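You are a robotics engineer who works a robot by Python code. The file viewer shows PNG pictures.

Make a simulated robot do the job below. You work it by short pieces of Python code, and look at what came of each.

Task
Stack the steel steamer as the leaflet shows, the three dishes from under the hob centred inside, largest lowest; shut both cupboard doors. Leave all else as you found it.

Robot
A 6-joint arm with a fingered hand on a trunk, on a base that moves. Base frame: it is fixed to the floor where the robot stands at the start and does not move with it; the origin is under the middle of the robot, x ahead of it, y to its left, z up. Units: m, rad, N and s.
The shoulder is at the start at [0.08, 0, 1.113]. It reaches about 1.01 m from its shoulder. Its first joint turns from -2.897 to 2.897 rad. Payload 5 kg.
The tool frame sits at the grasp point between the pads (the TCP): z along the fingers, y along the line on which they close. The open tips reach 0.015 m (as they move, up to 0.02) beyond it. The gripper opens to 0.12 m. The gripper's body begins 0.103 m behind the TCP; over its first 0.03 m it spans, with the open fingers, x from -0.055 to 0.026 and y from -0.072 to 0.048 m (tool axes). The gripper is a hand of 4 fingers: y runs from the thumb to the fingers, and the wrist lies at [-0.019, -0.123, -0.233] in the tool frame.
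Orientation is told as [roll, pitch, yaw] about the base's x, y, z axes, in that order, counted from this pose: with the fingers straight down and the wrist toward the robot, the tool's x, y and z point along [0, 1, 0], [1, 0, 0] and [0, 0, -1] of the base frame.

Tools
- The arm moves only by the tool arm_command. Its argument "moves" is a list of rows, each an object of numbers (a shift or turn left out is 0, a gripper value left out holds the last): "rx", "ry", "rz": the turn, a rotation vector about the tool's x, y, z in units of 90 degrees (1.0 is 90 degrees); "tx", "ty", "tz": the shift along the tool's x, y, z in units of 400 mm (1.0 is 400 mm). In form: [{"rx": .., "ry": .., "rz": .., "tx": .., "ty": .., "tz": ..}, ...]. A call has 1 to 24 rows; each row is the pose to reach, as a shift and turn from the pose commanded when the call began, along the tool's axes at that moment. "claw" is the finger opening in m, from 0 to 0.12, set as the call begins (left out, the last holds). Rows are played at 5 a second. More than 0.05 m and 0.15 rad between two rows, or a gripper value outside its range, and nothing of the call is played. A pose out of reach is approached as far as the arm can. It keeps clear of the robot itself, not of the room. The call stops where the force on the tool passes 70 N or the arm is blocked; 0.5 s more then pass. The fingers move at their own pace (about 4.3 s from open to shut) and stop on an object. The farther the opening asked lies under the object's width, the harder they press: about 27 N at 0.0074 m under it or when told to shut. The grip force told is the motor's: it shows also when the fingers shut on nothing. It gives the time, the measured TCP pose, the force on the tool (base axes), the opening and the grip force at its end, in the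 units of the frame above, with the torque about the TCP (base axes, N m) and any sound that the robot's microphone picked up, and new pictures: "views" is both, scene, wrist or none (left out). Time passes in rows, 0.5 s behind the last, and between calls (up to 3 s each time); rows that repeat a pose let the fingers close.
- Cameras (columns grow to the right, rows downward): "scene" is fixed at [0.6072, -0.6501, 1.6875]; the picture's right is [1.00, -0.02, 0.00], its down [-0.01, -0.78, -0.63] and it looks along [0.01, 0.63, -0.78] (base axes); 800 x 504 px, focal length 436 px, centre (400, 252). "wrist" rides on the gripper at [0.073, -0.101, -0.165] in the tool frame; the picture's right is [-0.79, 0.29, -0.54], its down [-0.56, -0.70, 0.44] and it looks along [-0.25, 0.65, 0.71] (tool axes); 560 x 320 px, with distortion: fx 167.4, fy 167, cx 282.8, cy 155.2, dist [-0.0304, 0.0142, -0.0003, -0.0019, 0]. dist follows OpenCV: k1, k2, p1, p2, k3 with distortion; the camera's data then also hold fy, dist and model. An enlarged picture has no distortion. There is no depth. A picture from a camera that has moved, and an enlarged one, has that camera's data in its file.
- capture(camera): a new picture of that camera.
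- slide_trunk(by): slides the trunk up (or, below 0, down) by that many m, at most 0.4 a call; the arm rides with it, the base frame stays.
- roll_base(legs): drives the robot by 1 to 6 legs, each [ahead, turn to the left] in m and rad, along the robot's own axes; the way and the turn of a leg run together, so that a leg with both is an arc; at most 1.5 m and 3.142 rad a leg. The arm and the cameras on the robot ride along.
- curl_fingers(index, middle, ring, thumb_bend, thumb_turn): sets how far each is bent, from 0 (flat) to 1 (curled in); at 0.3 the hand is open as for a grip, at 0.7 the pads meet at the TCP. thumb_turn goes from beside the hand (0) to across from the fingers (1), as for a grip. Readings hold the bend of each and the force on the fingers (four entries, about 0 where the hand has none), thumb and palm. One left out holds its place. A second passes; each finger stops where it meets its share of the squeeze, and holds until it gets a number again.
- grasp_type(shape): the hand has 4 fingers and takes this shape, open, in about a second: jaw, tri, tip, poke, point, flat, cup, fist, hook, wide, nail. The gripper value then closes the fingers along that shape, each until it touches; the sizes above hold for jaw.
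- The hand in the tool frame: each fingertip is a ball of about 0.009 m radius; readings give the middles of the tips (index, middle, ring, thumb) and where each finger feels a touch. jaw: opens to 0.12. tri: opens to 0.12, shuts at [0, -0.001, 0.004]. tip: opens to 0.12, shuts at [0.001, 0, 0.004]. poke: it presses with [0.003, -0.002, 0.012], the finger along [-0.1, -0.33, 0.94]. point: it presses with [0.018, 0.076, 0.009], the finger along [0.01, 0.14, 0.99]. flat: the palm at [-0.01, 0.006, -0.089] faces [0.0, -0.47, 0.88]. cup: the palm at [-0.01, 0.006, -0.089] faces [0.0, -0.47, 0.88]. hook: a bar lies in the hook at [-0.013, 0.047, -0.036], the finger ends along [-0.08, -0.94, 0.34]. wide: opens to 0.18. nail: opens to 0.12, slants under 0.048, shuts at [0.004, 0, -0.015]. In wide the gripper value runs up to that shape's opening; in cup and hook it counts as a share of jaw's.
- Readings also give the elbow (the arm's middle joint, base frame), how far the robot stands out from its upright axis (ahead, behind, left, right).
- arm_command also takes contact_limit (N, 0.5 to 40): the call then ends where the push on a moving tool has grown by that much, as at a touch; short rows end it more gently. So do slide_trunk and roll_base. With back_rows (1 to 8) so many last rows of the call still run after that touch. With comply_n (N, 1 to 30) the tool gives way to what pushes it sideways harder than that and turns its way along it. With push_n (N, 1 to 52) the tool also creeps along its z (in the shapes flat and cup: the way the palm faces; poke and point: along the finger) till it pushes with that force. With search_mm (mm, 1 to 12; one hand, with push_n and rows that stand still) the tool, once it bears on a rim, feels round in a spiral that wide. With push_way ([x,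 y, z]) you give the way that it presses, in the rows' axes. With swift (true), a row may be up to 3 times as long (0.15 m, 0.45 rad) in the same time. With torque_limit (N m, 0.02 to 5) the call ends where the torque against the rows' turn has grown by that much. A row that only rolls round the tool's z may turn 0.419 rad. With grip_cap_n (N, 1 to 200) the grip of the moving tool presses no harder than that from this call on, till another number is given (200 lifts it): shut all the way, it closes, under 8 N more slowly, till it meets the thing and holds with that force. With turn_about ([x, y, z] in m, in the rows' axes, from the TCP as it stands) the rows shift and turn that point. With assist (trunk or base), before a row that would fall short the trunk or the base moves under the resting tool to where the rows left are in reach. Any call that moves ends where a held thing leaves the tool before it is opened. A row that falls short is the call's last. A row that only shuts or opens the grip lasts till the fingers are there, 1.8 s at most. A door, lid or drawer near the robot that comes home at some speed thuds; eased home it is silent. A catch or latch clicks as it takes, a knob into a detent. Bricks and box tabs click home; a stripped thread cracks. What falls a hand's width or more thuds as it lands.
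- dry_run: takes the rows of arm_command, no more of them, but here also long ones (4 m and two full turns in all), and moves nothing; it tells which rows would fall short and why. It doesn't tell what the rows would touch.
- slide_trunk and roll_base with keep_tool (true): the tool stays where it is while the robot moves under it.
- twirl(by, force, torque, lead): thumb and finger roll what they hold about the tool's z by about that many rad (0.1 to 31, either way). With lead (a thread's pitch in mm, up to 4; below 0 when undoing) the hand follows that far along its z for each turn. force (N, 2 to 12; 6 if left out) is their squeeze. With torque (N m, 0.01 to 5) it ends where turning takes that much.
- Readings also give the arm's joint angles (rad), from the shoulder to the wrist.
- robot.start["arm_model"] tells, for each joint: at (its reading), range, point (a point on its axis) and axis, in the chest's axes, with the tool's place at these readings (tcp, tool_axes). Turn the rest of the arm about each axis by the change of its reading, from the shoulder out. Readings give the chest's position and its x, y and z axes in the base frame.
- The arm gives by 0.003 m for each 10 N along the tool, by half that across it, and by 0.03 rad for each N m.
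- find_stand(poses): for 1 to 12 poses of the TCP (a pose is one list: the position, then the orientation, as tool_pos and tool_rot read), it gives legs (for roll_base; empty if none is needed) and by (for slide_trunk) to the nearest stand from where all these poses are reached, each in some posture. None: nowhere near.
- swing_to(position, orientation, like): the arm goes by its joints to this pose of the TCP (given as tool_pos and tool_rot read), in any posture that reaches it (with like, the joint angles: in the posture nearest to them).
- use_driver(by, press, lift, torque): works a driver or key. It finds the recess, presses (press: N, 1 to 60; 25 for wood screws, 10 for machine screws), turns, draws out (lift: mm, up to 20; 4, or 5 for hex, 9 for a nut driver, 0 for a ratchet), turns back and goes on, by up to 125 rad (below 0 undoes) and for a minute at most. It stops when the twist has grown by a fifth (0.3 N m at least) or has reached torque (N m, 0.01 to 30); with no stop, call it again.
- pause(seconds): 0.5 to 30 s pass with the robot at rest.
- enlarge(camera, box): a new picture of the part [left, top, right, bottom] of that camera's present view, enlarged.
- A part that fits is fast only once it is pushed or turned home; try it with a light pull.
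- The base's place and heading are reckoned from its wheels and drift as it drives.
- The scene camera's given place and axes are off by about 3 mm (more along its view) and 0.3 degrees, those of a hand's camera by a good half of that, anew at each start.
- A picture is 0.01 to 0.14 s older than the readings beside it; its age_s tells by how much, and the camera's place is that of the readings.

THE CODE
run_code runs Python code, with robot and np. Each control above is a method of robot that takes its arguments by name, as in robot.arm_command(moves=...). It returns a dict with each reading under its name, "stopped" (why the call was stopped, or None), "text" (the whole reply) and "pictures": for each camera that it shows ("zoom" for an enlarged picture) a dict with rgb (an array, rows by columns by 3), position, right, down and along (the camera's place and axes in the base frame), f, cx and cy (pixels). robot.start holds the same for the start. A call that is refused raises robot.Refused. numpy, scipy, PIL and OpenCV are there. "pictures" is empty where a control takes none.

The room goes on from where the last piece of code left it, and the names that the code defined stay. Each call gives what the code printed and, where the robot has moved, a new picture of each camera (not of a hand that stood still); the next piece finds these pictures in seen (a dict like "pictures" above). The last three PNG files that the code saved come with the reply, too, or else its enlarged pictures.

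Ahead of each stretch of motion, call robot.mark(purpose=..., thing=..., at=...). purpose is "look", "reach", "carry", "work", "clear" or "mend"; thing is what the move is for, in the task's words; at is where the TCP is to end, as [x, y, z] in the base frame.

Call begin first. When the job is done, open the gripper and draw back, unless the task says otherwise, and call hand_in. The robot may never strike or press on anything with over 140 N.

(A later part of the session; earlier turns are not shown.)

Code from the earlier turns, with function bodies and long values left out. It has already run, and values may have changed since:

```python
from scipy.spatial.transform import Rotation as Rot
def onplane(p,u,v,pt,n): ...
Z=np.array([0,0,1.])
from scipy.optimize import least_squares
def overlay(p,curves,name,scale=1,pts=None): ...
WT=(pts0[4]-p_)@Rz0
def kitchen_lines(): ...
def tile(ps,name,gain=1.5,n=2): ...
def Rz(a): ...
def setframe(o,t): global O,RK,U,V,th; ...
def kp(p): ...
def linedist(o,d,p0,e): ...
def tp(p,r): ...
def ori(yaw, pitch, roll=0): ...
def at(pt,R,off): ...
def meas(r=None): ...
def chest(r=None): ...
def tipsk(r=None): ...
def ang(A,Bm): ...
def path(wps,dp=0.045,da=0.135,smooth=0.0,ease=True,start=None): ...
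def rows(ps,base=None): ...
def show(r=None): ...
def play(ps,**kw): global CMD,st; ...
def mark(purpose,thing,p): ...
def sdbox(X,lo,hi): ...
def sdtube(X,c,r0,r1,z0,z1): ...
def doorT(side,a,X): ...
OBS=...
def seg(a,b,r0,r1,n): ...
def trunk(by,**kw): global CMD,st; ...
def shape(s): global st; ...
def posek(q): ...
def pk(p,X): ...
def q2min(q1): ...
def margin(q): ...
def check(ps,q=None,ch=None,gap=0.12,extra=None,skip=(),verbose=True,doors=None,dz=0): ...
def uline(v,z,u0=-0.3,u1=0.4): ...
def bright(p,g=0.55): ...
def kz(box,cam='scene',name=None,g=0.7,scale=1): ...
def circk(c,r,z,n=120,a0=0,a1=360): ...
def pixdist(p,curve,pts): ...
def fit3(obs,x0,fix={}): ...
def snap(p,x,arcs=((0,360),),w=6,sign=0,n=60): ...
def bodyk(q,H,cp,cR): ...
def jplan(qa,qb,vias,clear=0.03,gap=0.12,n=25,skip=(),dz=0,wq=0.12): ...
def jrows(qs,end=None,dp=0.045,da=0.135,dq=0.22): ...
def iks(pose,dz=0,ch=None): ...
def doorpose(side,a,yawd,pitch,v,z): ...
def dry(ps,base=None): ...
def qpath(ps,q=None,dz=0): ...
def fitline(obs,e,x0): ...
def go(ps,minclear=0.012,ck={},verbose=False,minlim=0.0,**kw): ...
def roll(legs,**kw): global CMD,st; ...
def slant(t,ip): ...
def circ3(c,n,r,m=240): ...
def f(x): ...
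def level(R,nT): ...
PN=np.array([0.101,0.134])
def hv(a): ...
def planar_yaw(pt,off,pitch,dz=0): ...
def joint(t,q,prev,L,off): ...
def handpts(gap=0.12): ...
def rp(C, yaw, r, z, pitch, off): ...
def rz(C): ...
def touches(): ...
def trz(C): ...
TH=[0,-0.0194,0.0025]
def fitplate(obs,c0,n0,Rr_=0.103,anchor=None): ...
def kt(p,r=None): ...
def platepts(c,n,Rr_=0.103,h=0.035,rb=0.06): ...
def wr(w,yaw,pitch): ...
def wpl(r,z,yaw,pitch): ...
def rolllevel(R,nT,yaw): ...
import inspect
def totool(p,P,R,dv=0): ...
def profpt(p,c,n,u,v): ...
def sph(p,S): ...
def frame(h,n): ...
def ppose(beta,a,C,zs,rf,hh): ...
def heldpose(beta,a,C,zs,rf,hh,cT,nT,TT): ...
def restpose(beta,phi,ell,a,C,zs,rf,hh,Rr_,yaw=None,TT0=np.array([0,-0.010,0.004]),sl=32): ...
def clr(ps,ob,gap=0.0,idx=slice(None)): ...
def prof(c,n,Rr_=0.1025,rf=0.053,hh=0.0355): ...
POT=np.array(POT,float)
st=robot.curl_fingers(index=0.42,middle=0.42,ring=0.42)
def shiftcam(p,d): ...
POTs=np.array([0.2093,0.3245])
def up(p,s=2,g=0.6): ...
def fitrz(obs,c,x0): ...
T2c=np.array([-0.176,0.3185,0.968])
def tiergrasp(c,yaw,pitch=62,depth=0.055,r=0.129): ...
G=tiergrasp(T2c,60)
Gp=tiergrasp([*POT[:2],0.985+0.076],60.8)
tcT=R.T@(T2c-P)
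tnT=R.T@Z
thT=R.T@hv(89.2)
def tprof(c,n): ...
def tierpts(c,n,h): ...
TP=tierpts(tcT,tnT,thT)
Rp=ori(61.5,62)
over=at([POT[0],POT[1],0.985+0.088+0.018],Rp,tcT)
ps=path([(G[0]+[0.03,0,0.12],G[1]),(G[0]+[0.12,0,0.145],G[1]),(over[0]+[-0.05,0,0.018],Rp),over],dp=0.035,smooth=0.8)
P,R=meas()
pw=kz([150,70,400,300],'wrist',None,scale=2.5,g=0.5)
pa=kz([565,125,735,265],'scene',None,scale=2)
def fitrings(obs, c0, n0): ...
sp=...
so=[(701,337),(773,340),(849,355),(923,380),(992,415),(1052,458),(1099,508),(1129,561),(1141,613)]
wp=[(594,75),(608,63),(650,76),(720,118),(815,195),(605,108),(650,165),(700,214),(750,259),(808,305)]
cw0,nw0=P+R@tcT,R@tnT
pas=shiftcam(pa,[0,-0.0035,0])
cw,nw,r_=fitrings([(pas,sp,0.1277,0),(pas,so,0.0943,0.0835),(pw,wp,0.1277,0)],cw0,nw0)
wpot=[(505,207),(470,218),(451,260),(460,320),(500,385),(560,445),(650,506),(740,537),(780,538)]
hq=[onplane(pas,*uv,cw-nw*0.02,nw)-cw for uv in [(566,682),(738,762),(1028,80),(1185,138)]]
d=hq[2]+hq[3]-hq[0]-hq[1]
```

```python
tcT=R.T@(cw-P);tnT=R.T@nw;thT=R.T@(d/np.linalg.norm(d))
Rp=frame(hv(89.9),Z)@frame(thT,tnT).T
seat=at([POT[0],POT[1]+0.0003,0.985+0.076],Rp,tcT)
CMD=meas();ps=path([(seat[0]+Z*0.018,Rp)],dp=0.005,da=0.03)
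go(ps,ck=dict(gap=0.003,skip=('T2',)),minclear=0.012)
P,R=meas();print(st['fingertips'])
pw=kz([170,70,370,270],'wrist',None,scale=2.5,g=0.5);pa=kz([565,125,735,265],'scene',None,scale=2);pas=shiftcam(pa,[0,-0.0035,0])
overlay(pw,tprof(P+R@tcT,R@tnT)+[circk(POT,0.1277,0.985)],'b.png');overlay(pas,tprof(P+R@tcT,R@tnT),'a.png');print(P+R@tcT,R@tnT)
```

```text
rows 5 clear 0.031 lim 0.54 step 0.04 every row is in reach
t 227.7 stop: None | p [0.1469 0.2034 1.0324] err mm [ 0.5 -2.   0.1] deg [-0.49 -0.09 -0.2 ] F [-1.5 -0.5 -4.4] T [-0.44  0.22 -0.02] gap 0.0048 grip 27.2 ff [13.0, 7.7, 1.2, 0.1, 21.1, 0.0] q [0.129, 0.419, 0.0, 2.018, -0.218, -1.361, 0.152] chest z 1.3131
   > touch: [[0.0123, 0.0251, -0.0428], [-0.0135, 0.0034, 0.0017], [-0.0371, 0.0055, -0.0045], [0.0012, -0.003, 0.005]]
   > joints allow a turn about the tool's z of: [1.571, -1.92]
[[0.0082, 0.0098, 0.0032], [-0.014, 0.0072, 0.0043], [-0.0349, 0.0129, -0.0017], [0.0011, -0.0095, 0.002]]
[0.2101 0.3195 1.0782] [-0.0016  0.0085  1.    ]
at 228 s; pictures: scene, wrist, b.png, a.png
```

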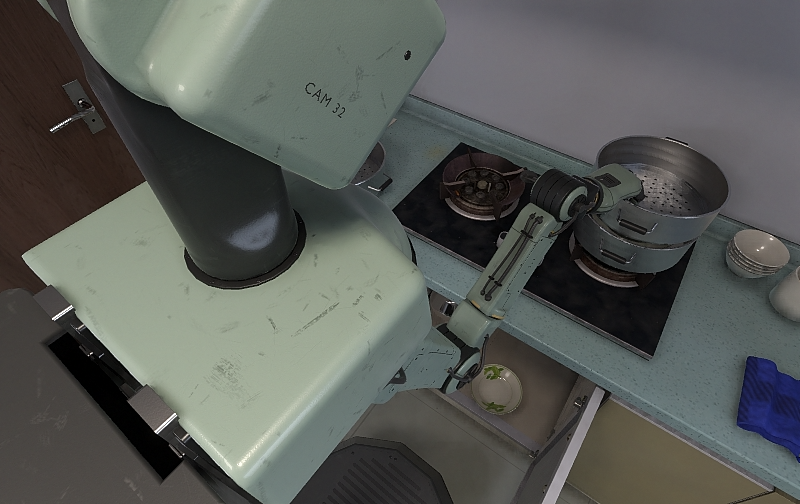

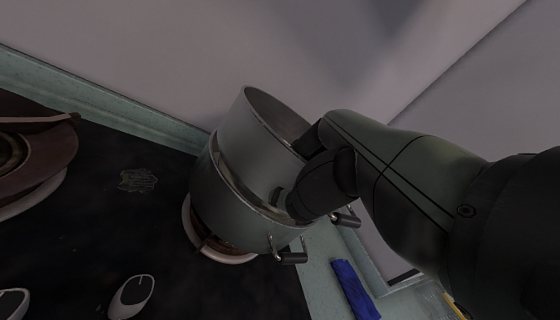

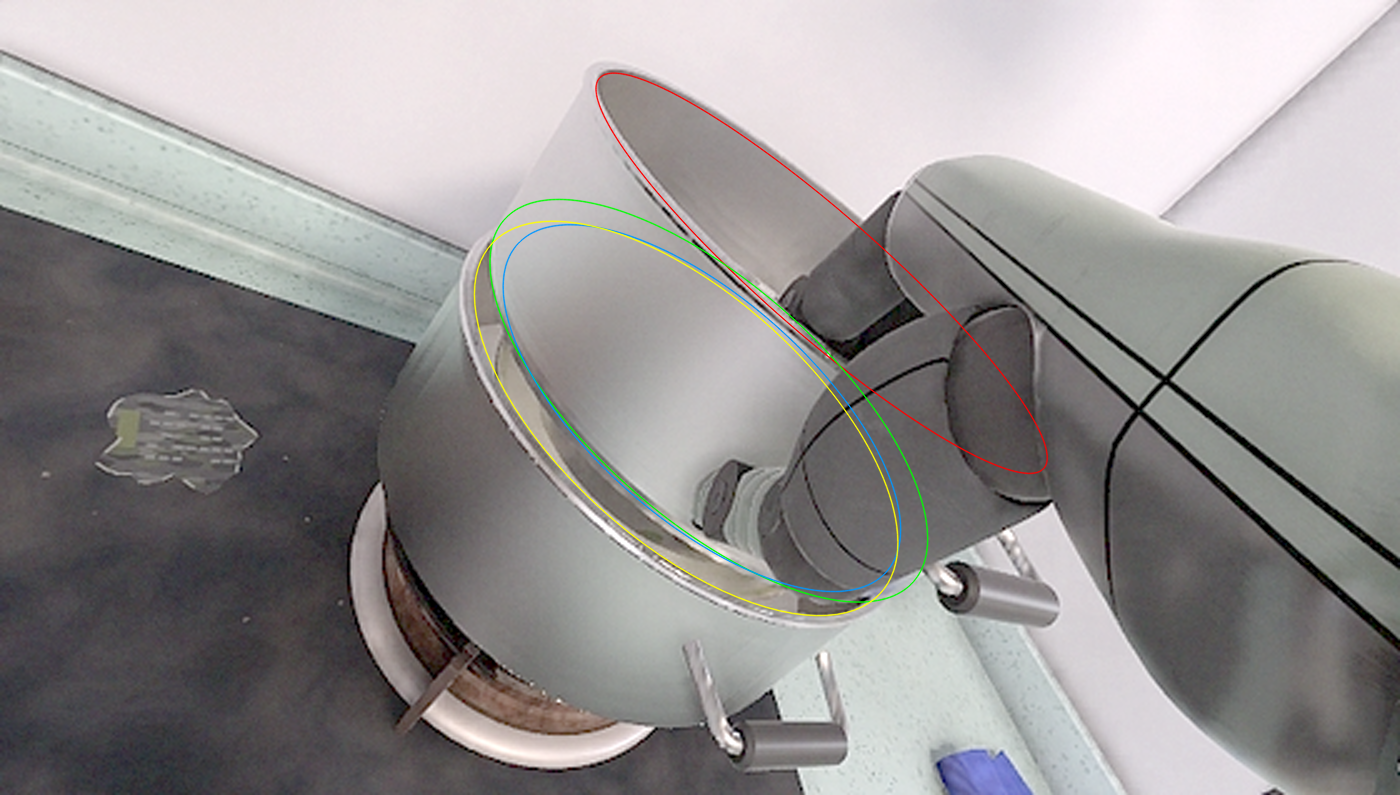

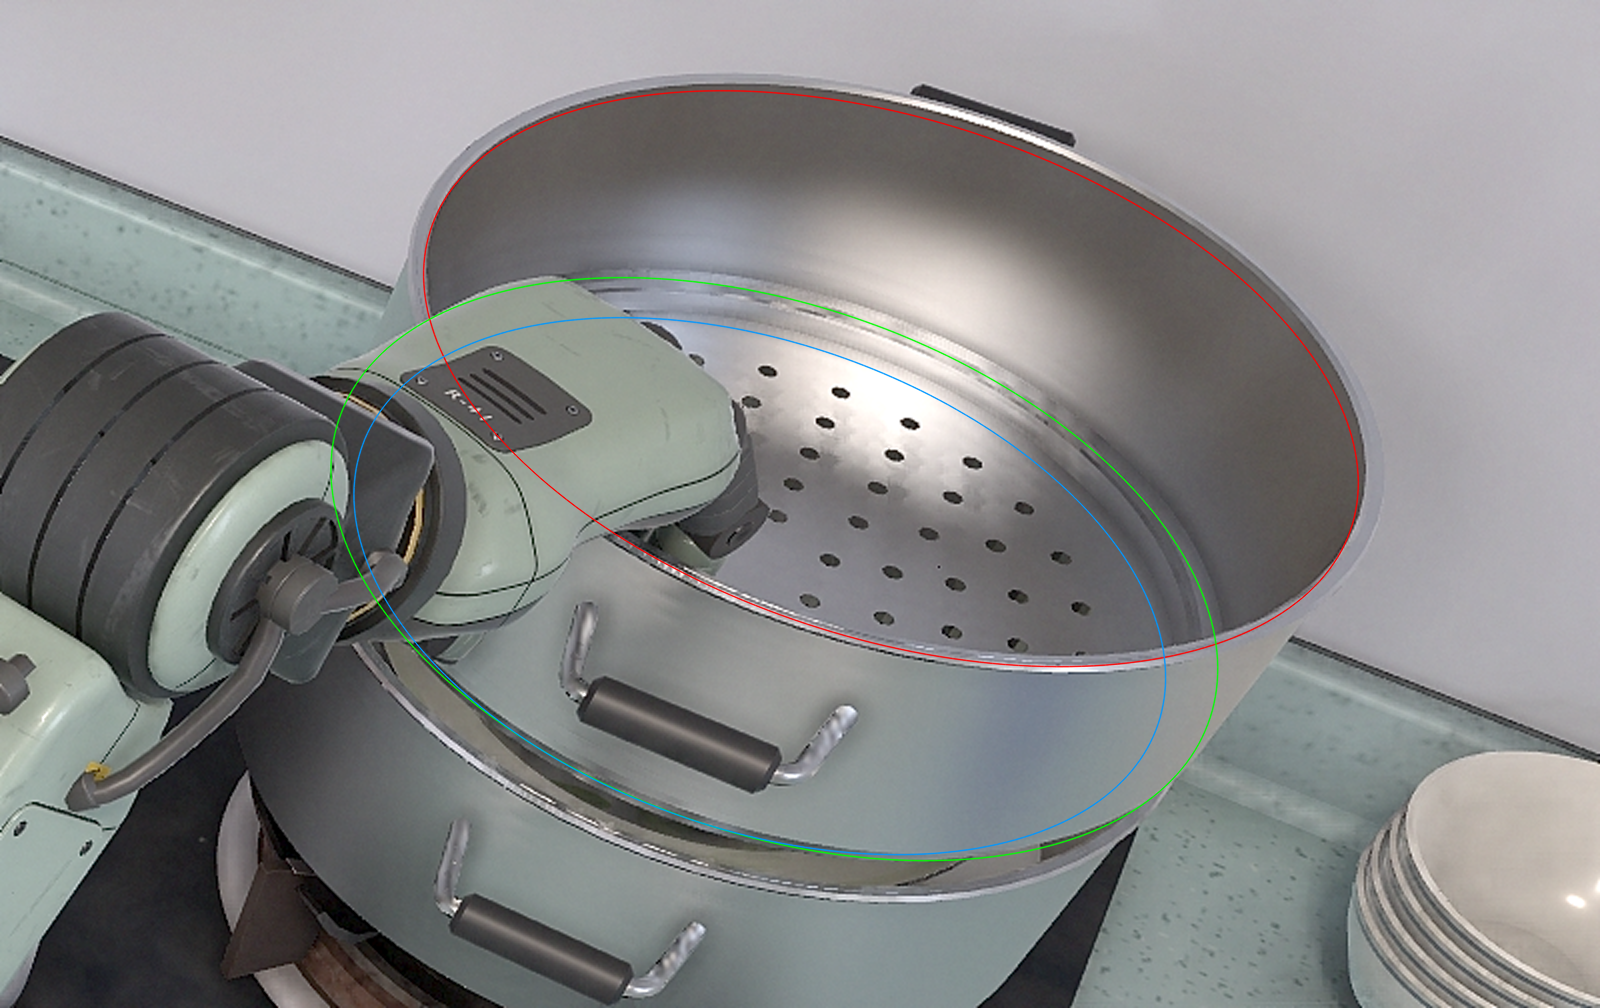

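```python
ps=path([(seat[0]+[-0.001,0.0005,-0.003],Rp)],dp=0.003,ease=False)
go(ps,ck=dict(gap=0.003,skip=('T2',)),minclear=0.004,contact_limit=5)
P,R=meas();print(st['fingertips'],P+R@tcT,R@tnT)
pw=kz([170,70,370,270],'wrist',None,scale=2.5,g=0.5);pa=kz([565,125,735,265],'scene',None,scale=2)
overlay(pw,[circk(POT,0.1277,1.061)],'b.png');overlay(pa,[circk(POTs,0.1277,1.061)],'a.png')
```

```text
rows 8 clear 0.010 lim 0.55 step 0.02 every row is in reach
t 230.2 stop: stopped in row 8: the force on the tool changed by as much as was asked; the commanded pose now lies on the row's line, as far along as the tool got | p [0.1449 0.2053 1.0148] err mm [-0.5 -0.5  3.5] deg [-0.6   0.07 -0.32] F [-0.3 -0.1  0.1] T [-0.41  0.31  0.01] gap 0.0049 grip 26.5 ff [13.9, 8.0, 1.1, 0.1, 21.2, 0.1] q [0.129, 0.387, 0.0, 1.998, -0.22, -1.311, 0.166] chest z 1.3128
   > touch: [[0.0126, 0.0254, -0.043], [-0.0144, 0.0025, 0.0013], [-0.0371, 0.0063, -0.0041], [0.0007, -0.0038, 0.0053]]
   > joints allow a turn about the tool's z of: [1.571, -1.92]
   > stopped in row 8: the force on the tool changed by as much as was asked; the commanded pose now lies on the row's line, as far along as the tool got
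[[0.0082, 0.0098, 0.0032], [-0.014, 0.0072, 0.0043], [-0.0349, 0.0129, -0.0017], [0.0011, -0.0095, 0.002]] [0.2085 0.3214 1.0602] [0.0012 0.0105 0.9999]
at 230 s; pictures: scene, wrist, b.png, a.png
```

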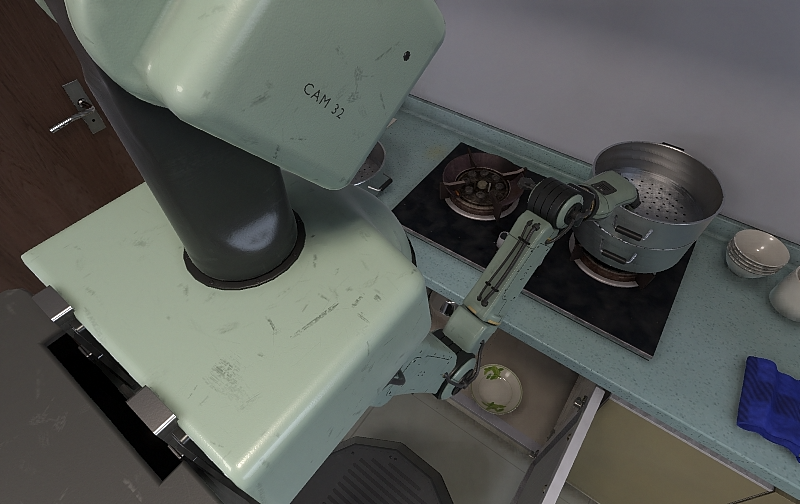

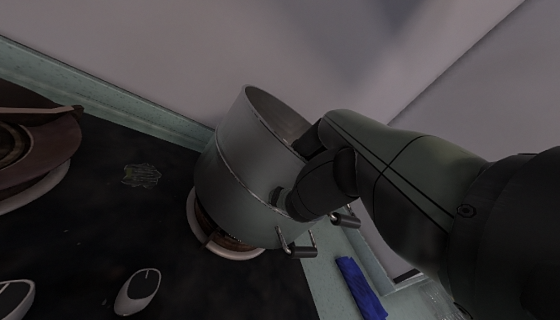

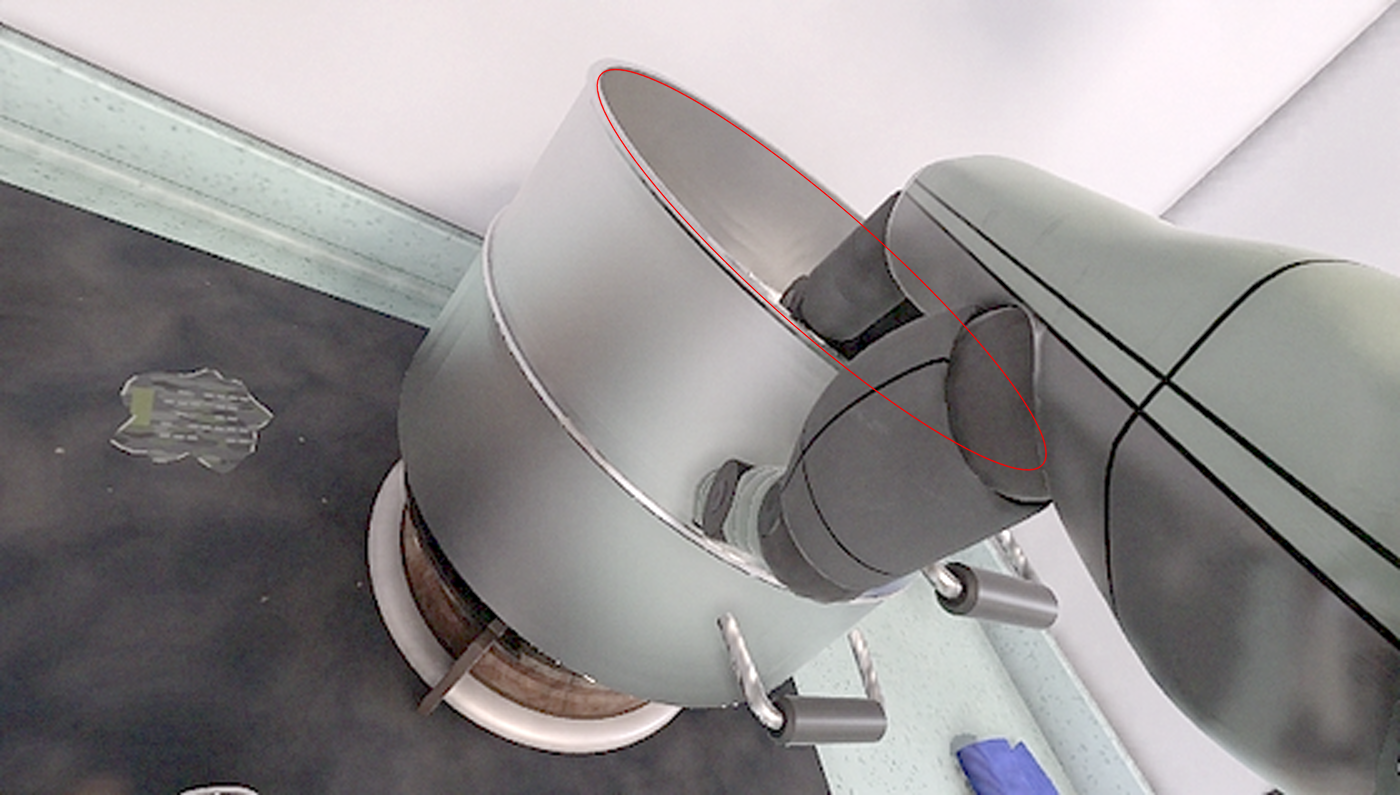

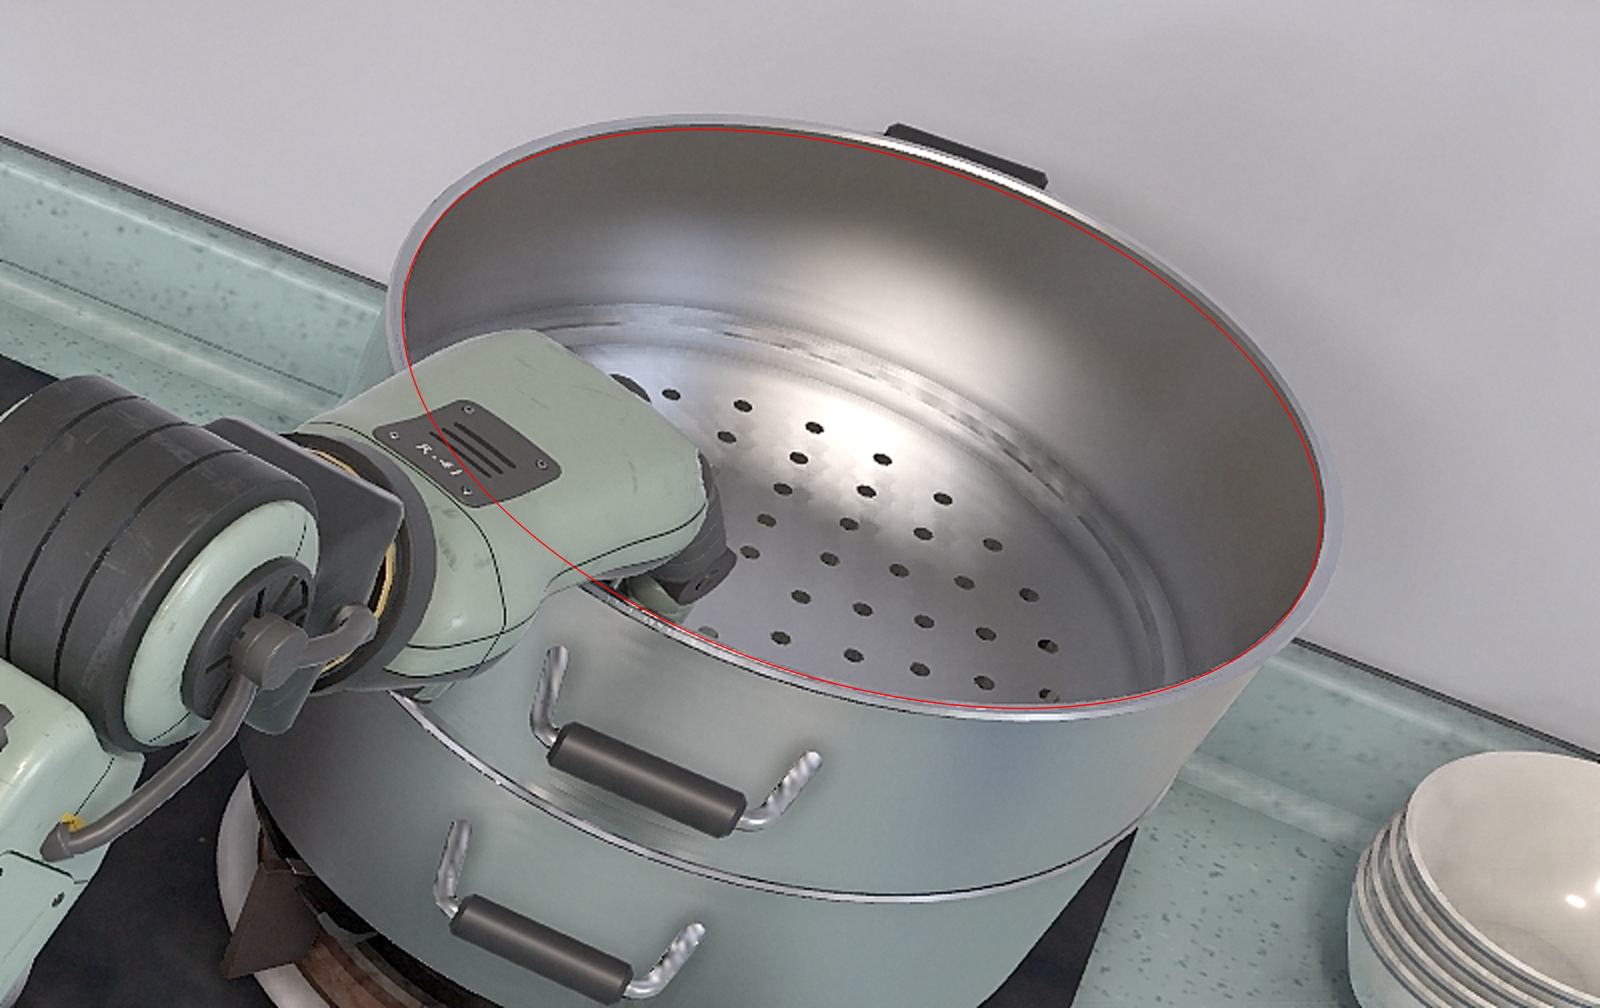

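```python
ZT=1.061
def setstack(z):
    OBS['pot']=lambda X:np.minimum(np.minimum(sdtube(X,POT,0.128,0.134,0.81,z),sdtube(X,POT,-1,0.13,0.81,z-0.0835)),sdbox(X,[POT[0]-0.04,POT[1]-0.177,0.952],[POT[0]+0.04,POT[1]-0.13,z-0.013]))
setstack(ZT)
OBS['T2']=lambda X:sdtube(X,T2c,-1,0.118,0.8,0.883)
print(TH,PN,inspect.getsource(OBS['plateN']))
PNc=np.array([0.102,0.133,0.142])
cp,cR=chest()
for back in (0,0.065,0.1,0.14):
  for zt in (0.725,0.76):
    ch=(np.array([cp[0],cp[1],zt])-hv(87.9)*back,cR);s_=ch[0]+cR@[0.08,0,0]
    y=80.
    for i in range(8):
        p_,R_=rp(PNc,y,0.0835,0.1245,49,TH);w=p_+R_@WT-s_;y=0.5*y+0.5*np.degrees(np.arctan2(w[1],w[0]))
    print('back',back,zt,y);check([rp(PNc,y,0.125,0.17,49,TH),rp(PNc,y,0.1075,0.129,49,TH),rp(PNc,y,0.0835,0.1245,49,TH),rp(PNc,y,0.0835,0.22,49,TH)],q=np.array([0.1,-0.2,0,1.5,0,-0.3,0]),ch=ch,gap=0.018,skip=('floor','plateN'))
```

```text
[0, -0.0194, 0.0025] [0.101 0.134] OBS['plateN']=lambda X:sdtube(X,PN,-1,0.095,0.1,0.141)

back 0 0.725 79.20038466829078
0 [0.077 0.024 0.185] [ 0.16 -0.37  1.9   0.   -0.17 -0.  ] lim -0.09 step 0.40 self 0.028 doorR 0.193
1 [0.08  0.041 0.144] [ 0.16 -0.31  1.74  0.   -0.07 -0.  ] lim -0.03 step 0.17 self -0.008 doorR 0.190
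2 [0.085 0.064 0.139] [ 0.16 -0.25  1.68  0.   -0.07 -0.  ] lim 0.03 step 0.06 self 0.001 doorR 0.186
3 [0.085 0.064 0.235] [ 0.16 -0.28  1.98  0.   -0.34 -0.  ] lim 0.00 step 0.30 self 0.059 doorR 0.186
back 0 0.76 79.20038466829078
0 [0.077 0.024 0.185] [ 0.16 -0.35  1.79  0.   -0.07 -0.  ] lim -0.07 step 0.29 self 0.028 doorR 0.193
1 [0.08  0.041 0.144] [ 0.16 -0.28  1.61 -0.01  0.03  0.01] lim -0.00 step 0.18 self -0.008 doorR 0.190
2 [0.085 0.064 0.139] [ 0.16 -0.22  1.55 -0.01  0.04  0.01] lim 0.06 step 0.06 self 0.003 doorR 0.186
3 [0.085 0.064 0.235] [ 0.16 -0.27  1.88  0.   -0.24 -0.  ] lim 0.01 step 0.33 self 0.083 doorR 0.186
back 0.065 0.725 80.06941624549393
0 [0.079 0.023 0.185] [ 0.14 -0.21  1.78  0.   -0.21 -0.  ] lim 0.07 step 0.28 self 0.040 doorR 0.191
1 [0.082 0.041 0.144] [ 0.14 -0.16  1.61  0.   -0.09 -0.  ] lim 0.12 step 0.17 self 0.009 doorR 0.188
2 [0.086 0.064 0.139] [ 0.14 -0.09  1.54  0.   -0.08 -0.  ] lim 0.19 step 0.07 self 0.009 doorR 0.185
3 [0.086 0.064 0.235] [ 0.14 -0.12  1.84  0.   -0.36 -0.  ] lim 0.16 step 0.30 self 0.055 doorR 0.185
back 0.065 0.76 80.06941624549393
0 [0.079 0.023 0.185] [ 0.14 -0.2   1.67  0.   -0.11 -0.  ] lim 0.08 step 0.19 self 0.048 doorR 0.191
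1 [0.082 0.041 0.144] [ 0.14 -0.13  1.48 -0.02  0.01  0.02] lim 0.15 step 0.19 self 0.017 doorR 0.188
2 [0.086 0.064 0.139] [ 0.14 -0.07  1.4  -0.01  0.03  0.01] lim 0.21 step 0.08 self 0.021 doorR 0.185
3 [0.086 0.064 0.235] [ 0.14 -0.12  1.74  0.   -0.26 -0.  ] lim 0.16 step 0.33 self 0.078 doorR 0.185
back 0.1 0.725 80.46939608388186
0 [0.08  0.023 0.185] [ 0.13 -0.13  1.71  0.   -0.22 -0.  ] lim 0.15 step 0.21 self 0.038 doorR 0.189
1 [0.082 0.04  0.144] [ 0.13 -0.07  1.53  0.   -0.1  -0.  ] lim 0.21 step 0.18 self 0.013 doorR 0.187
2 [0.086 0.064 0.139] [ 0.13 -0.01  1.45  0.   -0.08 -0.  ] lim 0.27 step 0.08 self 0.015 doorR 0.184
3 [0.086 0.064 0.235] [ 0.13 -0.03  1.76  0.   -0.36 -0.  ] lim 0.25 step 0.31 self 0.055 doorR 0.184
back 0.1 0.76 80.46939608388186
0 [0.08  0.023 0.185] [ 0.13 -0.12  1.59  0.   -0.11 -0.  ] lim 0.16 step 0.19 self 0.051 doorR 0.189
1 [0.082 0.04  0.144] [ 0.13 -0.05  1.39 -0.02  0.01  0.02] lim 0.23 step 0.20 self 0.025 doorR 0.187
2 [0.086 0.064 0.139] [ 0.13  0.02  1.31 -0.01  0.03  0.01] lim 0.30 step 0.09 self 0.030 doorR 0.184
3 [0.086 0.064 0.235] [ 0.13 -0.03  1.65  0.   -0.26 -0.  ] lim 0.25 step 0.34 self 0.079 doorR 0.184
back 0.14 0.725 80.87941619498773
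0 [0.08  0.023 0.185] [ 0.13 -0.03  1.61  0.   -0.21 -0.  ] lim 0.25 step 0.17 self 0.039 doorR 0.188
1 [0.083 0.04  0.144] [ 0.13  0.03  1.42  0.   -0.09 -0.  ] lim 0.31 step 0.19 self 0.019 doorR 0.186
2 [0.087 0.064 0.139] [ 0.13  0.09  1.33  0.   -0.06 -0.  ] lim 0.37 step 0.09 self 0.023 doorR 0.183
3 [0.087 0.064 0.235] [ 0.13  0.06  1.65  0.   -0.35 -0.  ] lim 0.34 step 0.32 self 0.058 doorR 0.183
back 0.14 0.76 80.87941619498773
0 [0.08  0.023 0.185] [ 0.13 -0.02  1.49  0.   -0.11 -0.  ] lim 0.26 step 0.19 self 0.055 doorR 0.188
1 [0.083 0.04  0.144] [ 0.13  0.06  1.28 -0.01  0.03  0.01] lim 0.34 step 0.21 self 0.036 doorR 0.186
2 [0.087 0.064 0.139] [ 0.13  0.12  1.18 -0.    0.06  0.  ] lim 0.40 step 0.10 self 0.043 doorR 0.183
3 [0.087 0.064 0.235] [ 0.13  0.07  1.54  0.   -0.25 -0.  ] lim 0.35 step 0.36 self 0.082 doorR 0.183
at 230 s; pictures: none, as the robot has not moved
```

```python
CMD=meas();P,R=CMD
up1=(P+Z*0.085,R);up2=(P+Z*0.095-hv(68)*0.05,ori(68,64))
mark('clear','first steamer tier',up2[0])
play([CMD],claw=0.03)
print(st['fingertips'])
ps=path([(P+Z*0.02+hv(62)*0.002,R),up1,up2],dp=0.03,smooth=0.5)
go(ps,ck=dict(gap=0.03),minclear=0.003)
pa=kz([565,125,735,265],'scene',None,scale=1.5);overlay(pa,[circk(POTs,0.1277,1.061)],'a.png')
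```

```text
t 231.9 stop: None | p [0.1448 0.2054 1.0147] err mm [-0.1  0.1 -0.1] deg [ 0.34 -0.09  0.08] F [ 0.9 -0.2 -0.2] T [ 0.02 -0.01  0.01] gap 0.0323 grip 0.1 ff [0.0, 0.0, 0.0, 0.0, 0.1, 0.2] q [0.129, 0.387, 0.0, 1.997, -0.22, -1.311, 0.166] chest z 1.3128
   > mean force: [0.08, -0.1, 0.06]
   > joints allow a turn about the tool's z of: [1.571, -1.92]
[[0.0083, 0.0237, 0.0049], [-0.0138, 0.0247, 0.004], [-0.0361, 0.0254, 0.0004], [0.0001, -0.0248, 0.0028]]
rows 6 clear 0.006 lim 0.34 step 0.07 every row is in reach
t 233.7 stop: None | p [0.1264 0.1591 1.1079] err mm [ 0.2  0.1 -1.9] deg [ 0.01 -0.    0.01] F [-0.6 -0.4 -0.2] T [ 0.01 -0.    0.03] gap 0.0323 grip 0.1 ff [0.0, 0.0, 0.1, 0.0, 0.1, 0.0] q [0.11, 0.483, 0.0, 2.231, -0.215, -1.621, 0.099] chest z 1.3128
   > joints allow a turn about the tool's z of: [1.222, -1.396]
at 234 s; pictures: scene, wrist, a.png
```

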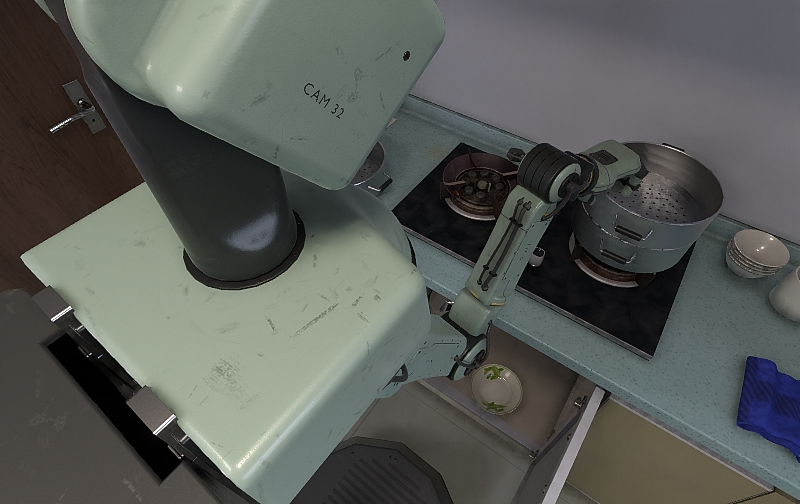

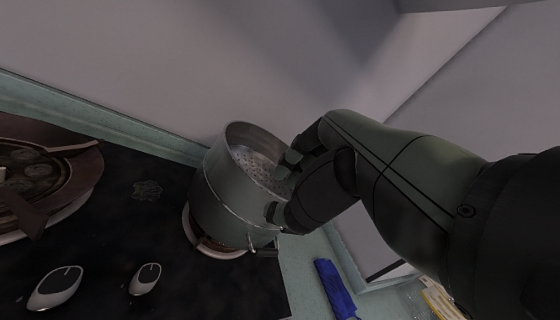

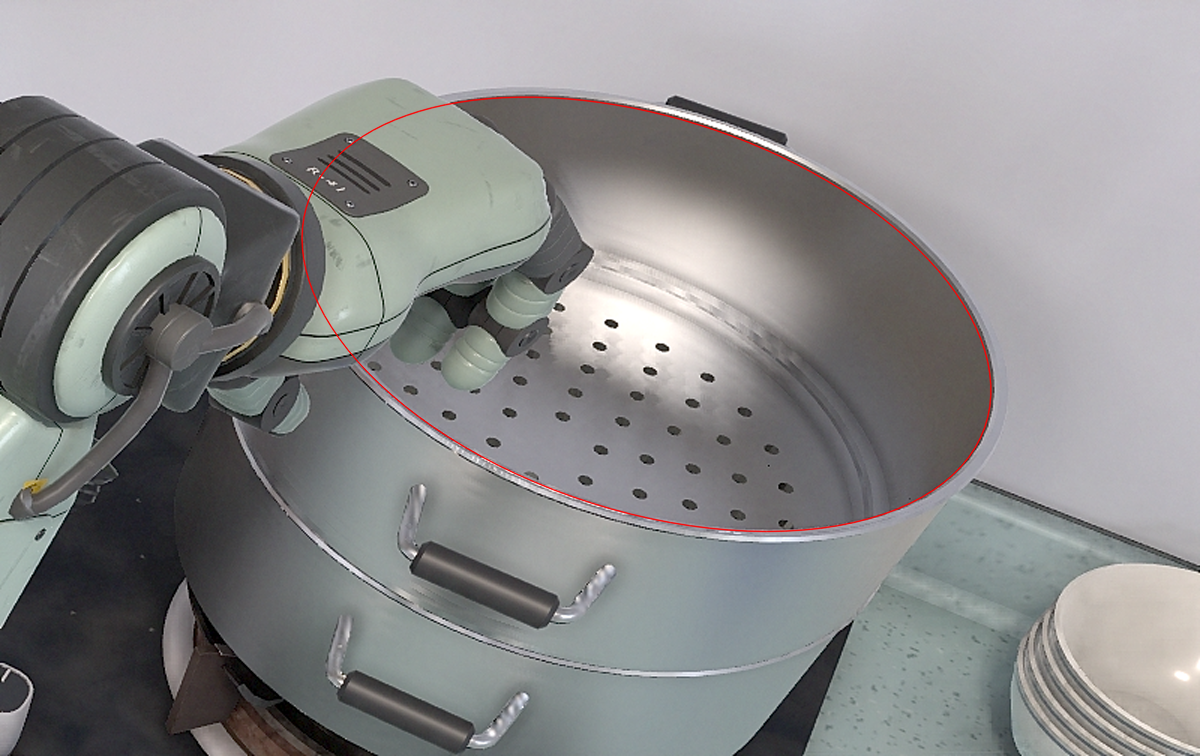

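```python
cp,cR=chest();bk=-hv(87.9)*0.075;ch1=(cp+bk,cR);sh=ch1[0]+cR@[0.08,0,0];print(sh)
P,R=meas();s0=(P+bk,R)
Cc=wpl(0.275,1.02,76,72);print(Cc[0])
ps=path([(np.array([0.115,-0.03,0.96]),ori(73,70)),Cc],start=s0,smooth=1)
o=check(ps,ch=ch1,gap=0.018)
for dz in np.linspace(0,-0.57,8): check([(Cc[0]+Z*dz,Cc[1])],q=o[-1][0],ch=ch1,dz=dz,gap=0.018)
yM=80.2
pre=rp(PNc,yM,0.1175,0.15,50,TH)
ps2=path([pre],start=(Cc[0]-Z*0.57,Cc[1]));check(ps2,q=o[-1][0],ch=ch1,dz=-0.57,gap=0.018);
```

```text
[ 0.005  -0.5184  1.3128]
[ 0.0983 -0.0635  0.8364]
0 [0.123 0.071 1.09 ] [ 0.12  0.43  2.25 -0.2  -1.61  0.1 ] lim 0.31 step 0.05 pot 0.072 knobs 0.230
1 [0.121 0.046 1.058] [ 0.14  0.34  2.3  -0.16 -1.58  0.09] lim 0.26 step 0.10 pot 0.076 knobs 0.209
2 [0.119 0.021 1.026] [ 0.16  0.24  2.34 -0.13 -1.54  0.08] lim 0.22 step 0.10 pot 0.092 knobs 0.189
3 [ 0.117 -0.002  0.993] [ 0.18  0.14  2.37 -0.09 -1.49  0.06] lim 0.20 step 0.10 pot 0.112 top 0.164
4 [ 0.114 -0.023  0.958] [ 0.19  0.04  2.37 -0.06 -1.41  0.05] lim 0.19 step 0.10 pot 0.131 top 0.131
5 [ 0.109 -0.039  0.921] [ 0.2  -0.06  2.35 -0.04 -1.31  0.03] lim 0.22 step 0.10 top 0.100 pot 0.146
6 [ 0.105 -0.051  0.883] [ 0.21 -0.13  2.31 -0.02 -1.2   0.02] lim 0.15 step 0.11 top 0.067 rail 0.139
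7 [ 0.1   -0.059  0.852] [ 0.21 -0.19  2.26 -0.01 -1.11  0.01] lim 0.09 step 0.09 top 0.041 rail 0.119
8 [ 0.098 -0.064  0.836] [ 0.21 -0.21  2.23  0.   -1.06  0.  ] lim 0.07 step 0.04 top 0.031 rail 0.112
0 [ 0.098 -0.064  0.836] [ 0.21 -0.21  2.23  0.   -1.06  0.  ] lim 0.07 step 0.00 top 0.031 rail 0.112
0 [ 0.098 -0.064  0.755] [ 0.21 -0.21  2.23  0.   -1.06  0.  ] lim 0.07 step 0.00 top 0.005 rail 0.075
0 [ 0.098 -0.064  0.674] [ 0.21 -0.21  2.23  0.   -1.06  0.  ] lim 0.07 step 0.00 top 0.019 rail 0.069
0 [ 0.098 -0.064  0.592] [ 0.21 -0.21  2.23  0.   -1.06  0.  ] lim 0.07 step 0.00 top 0.071 hobbox 0.081
0 [ 0.098 -0.064  0.511] [ 0.21 -0.21  2.23  0.   -1.06  0.  ] lim 0.07 step 0.00 hobbox 0.115 rail 0.121
0 [ 0.098 -0.064  0.429] [ 0.21 -0.21  2.23  0.   -1.06  0.  ] lim 0.07 step 0.00 doorR 0.164 hobbox 0.177
0 [ 0.098 -0.064  0.348] [ 0.21 -0.21  2.23  0.   -1.06  0.  ] lim 0.07 step 0.00 doorR 0.164 self 0.168
0 [ 0.098 -0.064  0.266] [ 0.21 -0.21  2.23  0.   -1.06  0.  ] lim 0.07 step 0.00 self 0.087 plateN 0.143
0 [ 0.096 -0.05   0.252] [ 0.2  -0.22  2.17 -0.   -0.93  0.  ] lim 0.06 step 0.13 self 0.087 plateN 0.125
1 [ 0.091 -0.026  0.226] [ 0.18 -0.23  2.04 -0.   -0.7   0.01] lim 0.05 step 0.23 self 0.086 plateN 0.092
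2 [ 0.087 -0.003  0.201] [ 0.16 -0.21  1.88 -0.   -0.46  0.01] lim 0.07 step 0.23 plateN 0.061 self 0.069
3 [0.082 0.021 0.175] [ 0.15 -0.18  1.71 -0.   -0.23  0.  ] lim 0.10 step 0.24 plateN 0.028 floor 0.041
4 [0.08  0.031 0.164] [ 0.14 -0.15  1.63  0.01 -0.13 -0.01] lim 0.13 step 0.10 plateN 0.015 floor 0.030
at 234 s; pictures: none, as the robot has not moved
```

```python
Cc=wpl(0.275,1.05,72,80);print(Cc[0])
ps=path([(np.array([0.115,-0.03,0.96]),ori(71,72)),Cc],start=s0,smooth=1);o=check(ps,ch=ch1,gap=0.018,verbose=False)
cl=min(check([(Cc[0]+Z*dz,Cc[1])],q=o[-1][0],ch=ch1,dz=dz,gap=0.03,verbose=False)[0][1] for dz in np.linspace(0,-0.57,20));print(cl,min(x[1] for x in o),min(x[2] for x in o))
assert cl>0.025
mark('reach','medium dish',rp(PNc,yM,0.0835,0.1245,50,TH)[0])
roll([[-0.075,0]])
cp,cR=chest();sh=cp+cR@[0.08,0,0];print(sh)
ps=path([(np.array([0.115,-0.03,0.96]),ori(71,72)),Cc],smooth=1)
go(ps,ck=dict(gap=0.03),claw=0.018)
trunk(-0.36)
pw=kz([0,0,560,320],'wrist','b.png',scale=2,g=0.5)
```

```text
[ 0.1214 -0.0972  0.8419]
0.03166075354966653 0.0596567526631635 0.09969423727352478
t 234.9 stop: None | p [0.1228 0.0871 1.1065] err mm [0. 0. 0.] deg [0. 0. 0.] F [ 0.3  0.6 -0.1] T [-0.04  0.01 -0.02] gap 0.0323 grip 0.1 ff [0.0, 0.0, 0.0, 0.1, 0.2, 0.0] q [0.11, 0.483, 0.0, 2.229, -0.215, -1.621, 0.099] chest z 1.3126
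base [ 0.0048 -0.5963] 88.41185693213713
[ 0.0054 -0.5151  1.3124]
rows 9 clear 0.055 lim 0.09 step 0.10 every row is in reach
t 237.1 stop: None | p [ 0.1219 -0.0997  0.8427] err mm [ 0.6 -2.5  0.8] deg [ 0.44  0.15 -0.15] F [ 0.1  0.1 -0.1] T [-0.01  0.03 -0.01] gap 0.0179 grip 0.0 ff [0.0, 0.0, 0.0, 0.0, 0.0, 0.0] q [0.288, -0.195, 0.0, 2.311, 0.005, -1.29, 0.0] chest z 1.3129
   > joints allow a turn about the tool's z of: [1.396, -1.396]
t 241.6 stop: None | p [ 0.121  -0.0998  0.4833] err mm [-0.4 -2.6  1.7] deg [ 0.44  0.15 -0.15] F [ 0.5  0.3 -0.3] T [-0.02  0.03  0.  ] gap 0.0179 grip 0.1 ff [0.0, 0.0, 0.0, 0.1, 0.0, 0.0] q [0.286, -0.192, 0.0, 2.314, 0.003, -1.297, 0.002] chest z 0.9526
at 242 s; pictures: scene, wrist, b.png
```

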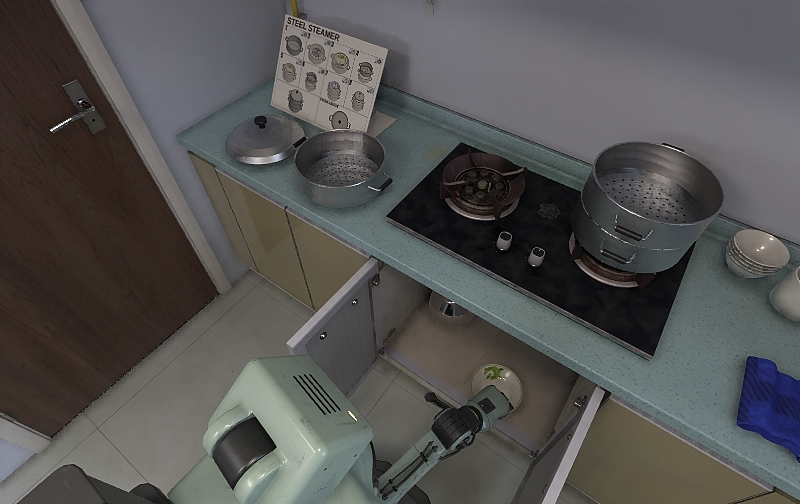

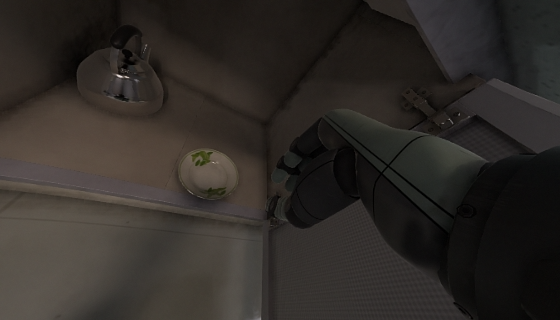

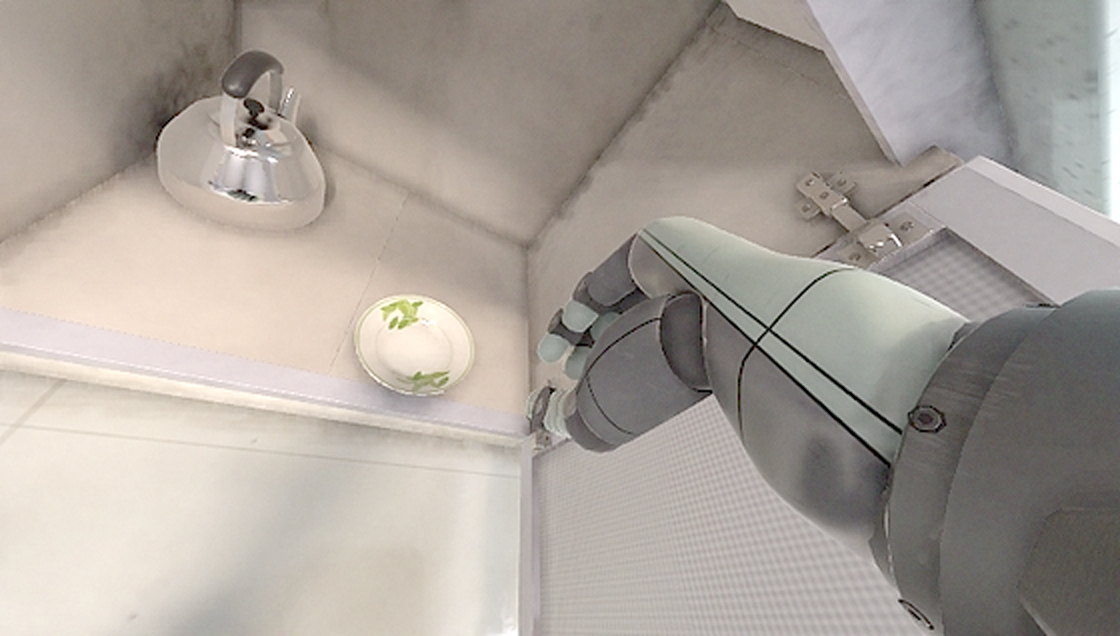

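```python
L1=kz([275,20,395,95],'scene',None,scale=1,g=0.8);L2=kz([270,55,390,130],'scene',None,scale=1,g=0.8)
L3=kz([315,62,385,106],'scene',None,scale=1,g=0.8);L4=kz([320,38,390,82],'scene',None,scale=1,g=0.8)
tile([L1,L2,L3,L4],'a.png',gain=1.1)
kk=kz([60,5,200,125],'wrist','b.png',scale=2,g=0.5)
pm=kz([160,135,260,215],'wrist','c.png',scale=2,g=0.5)
```

```text
tile 800 504
at 242 s; pictures: a.png, b.png, c.png
```

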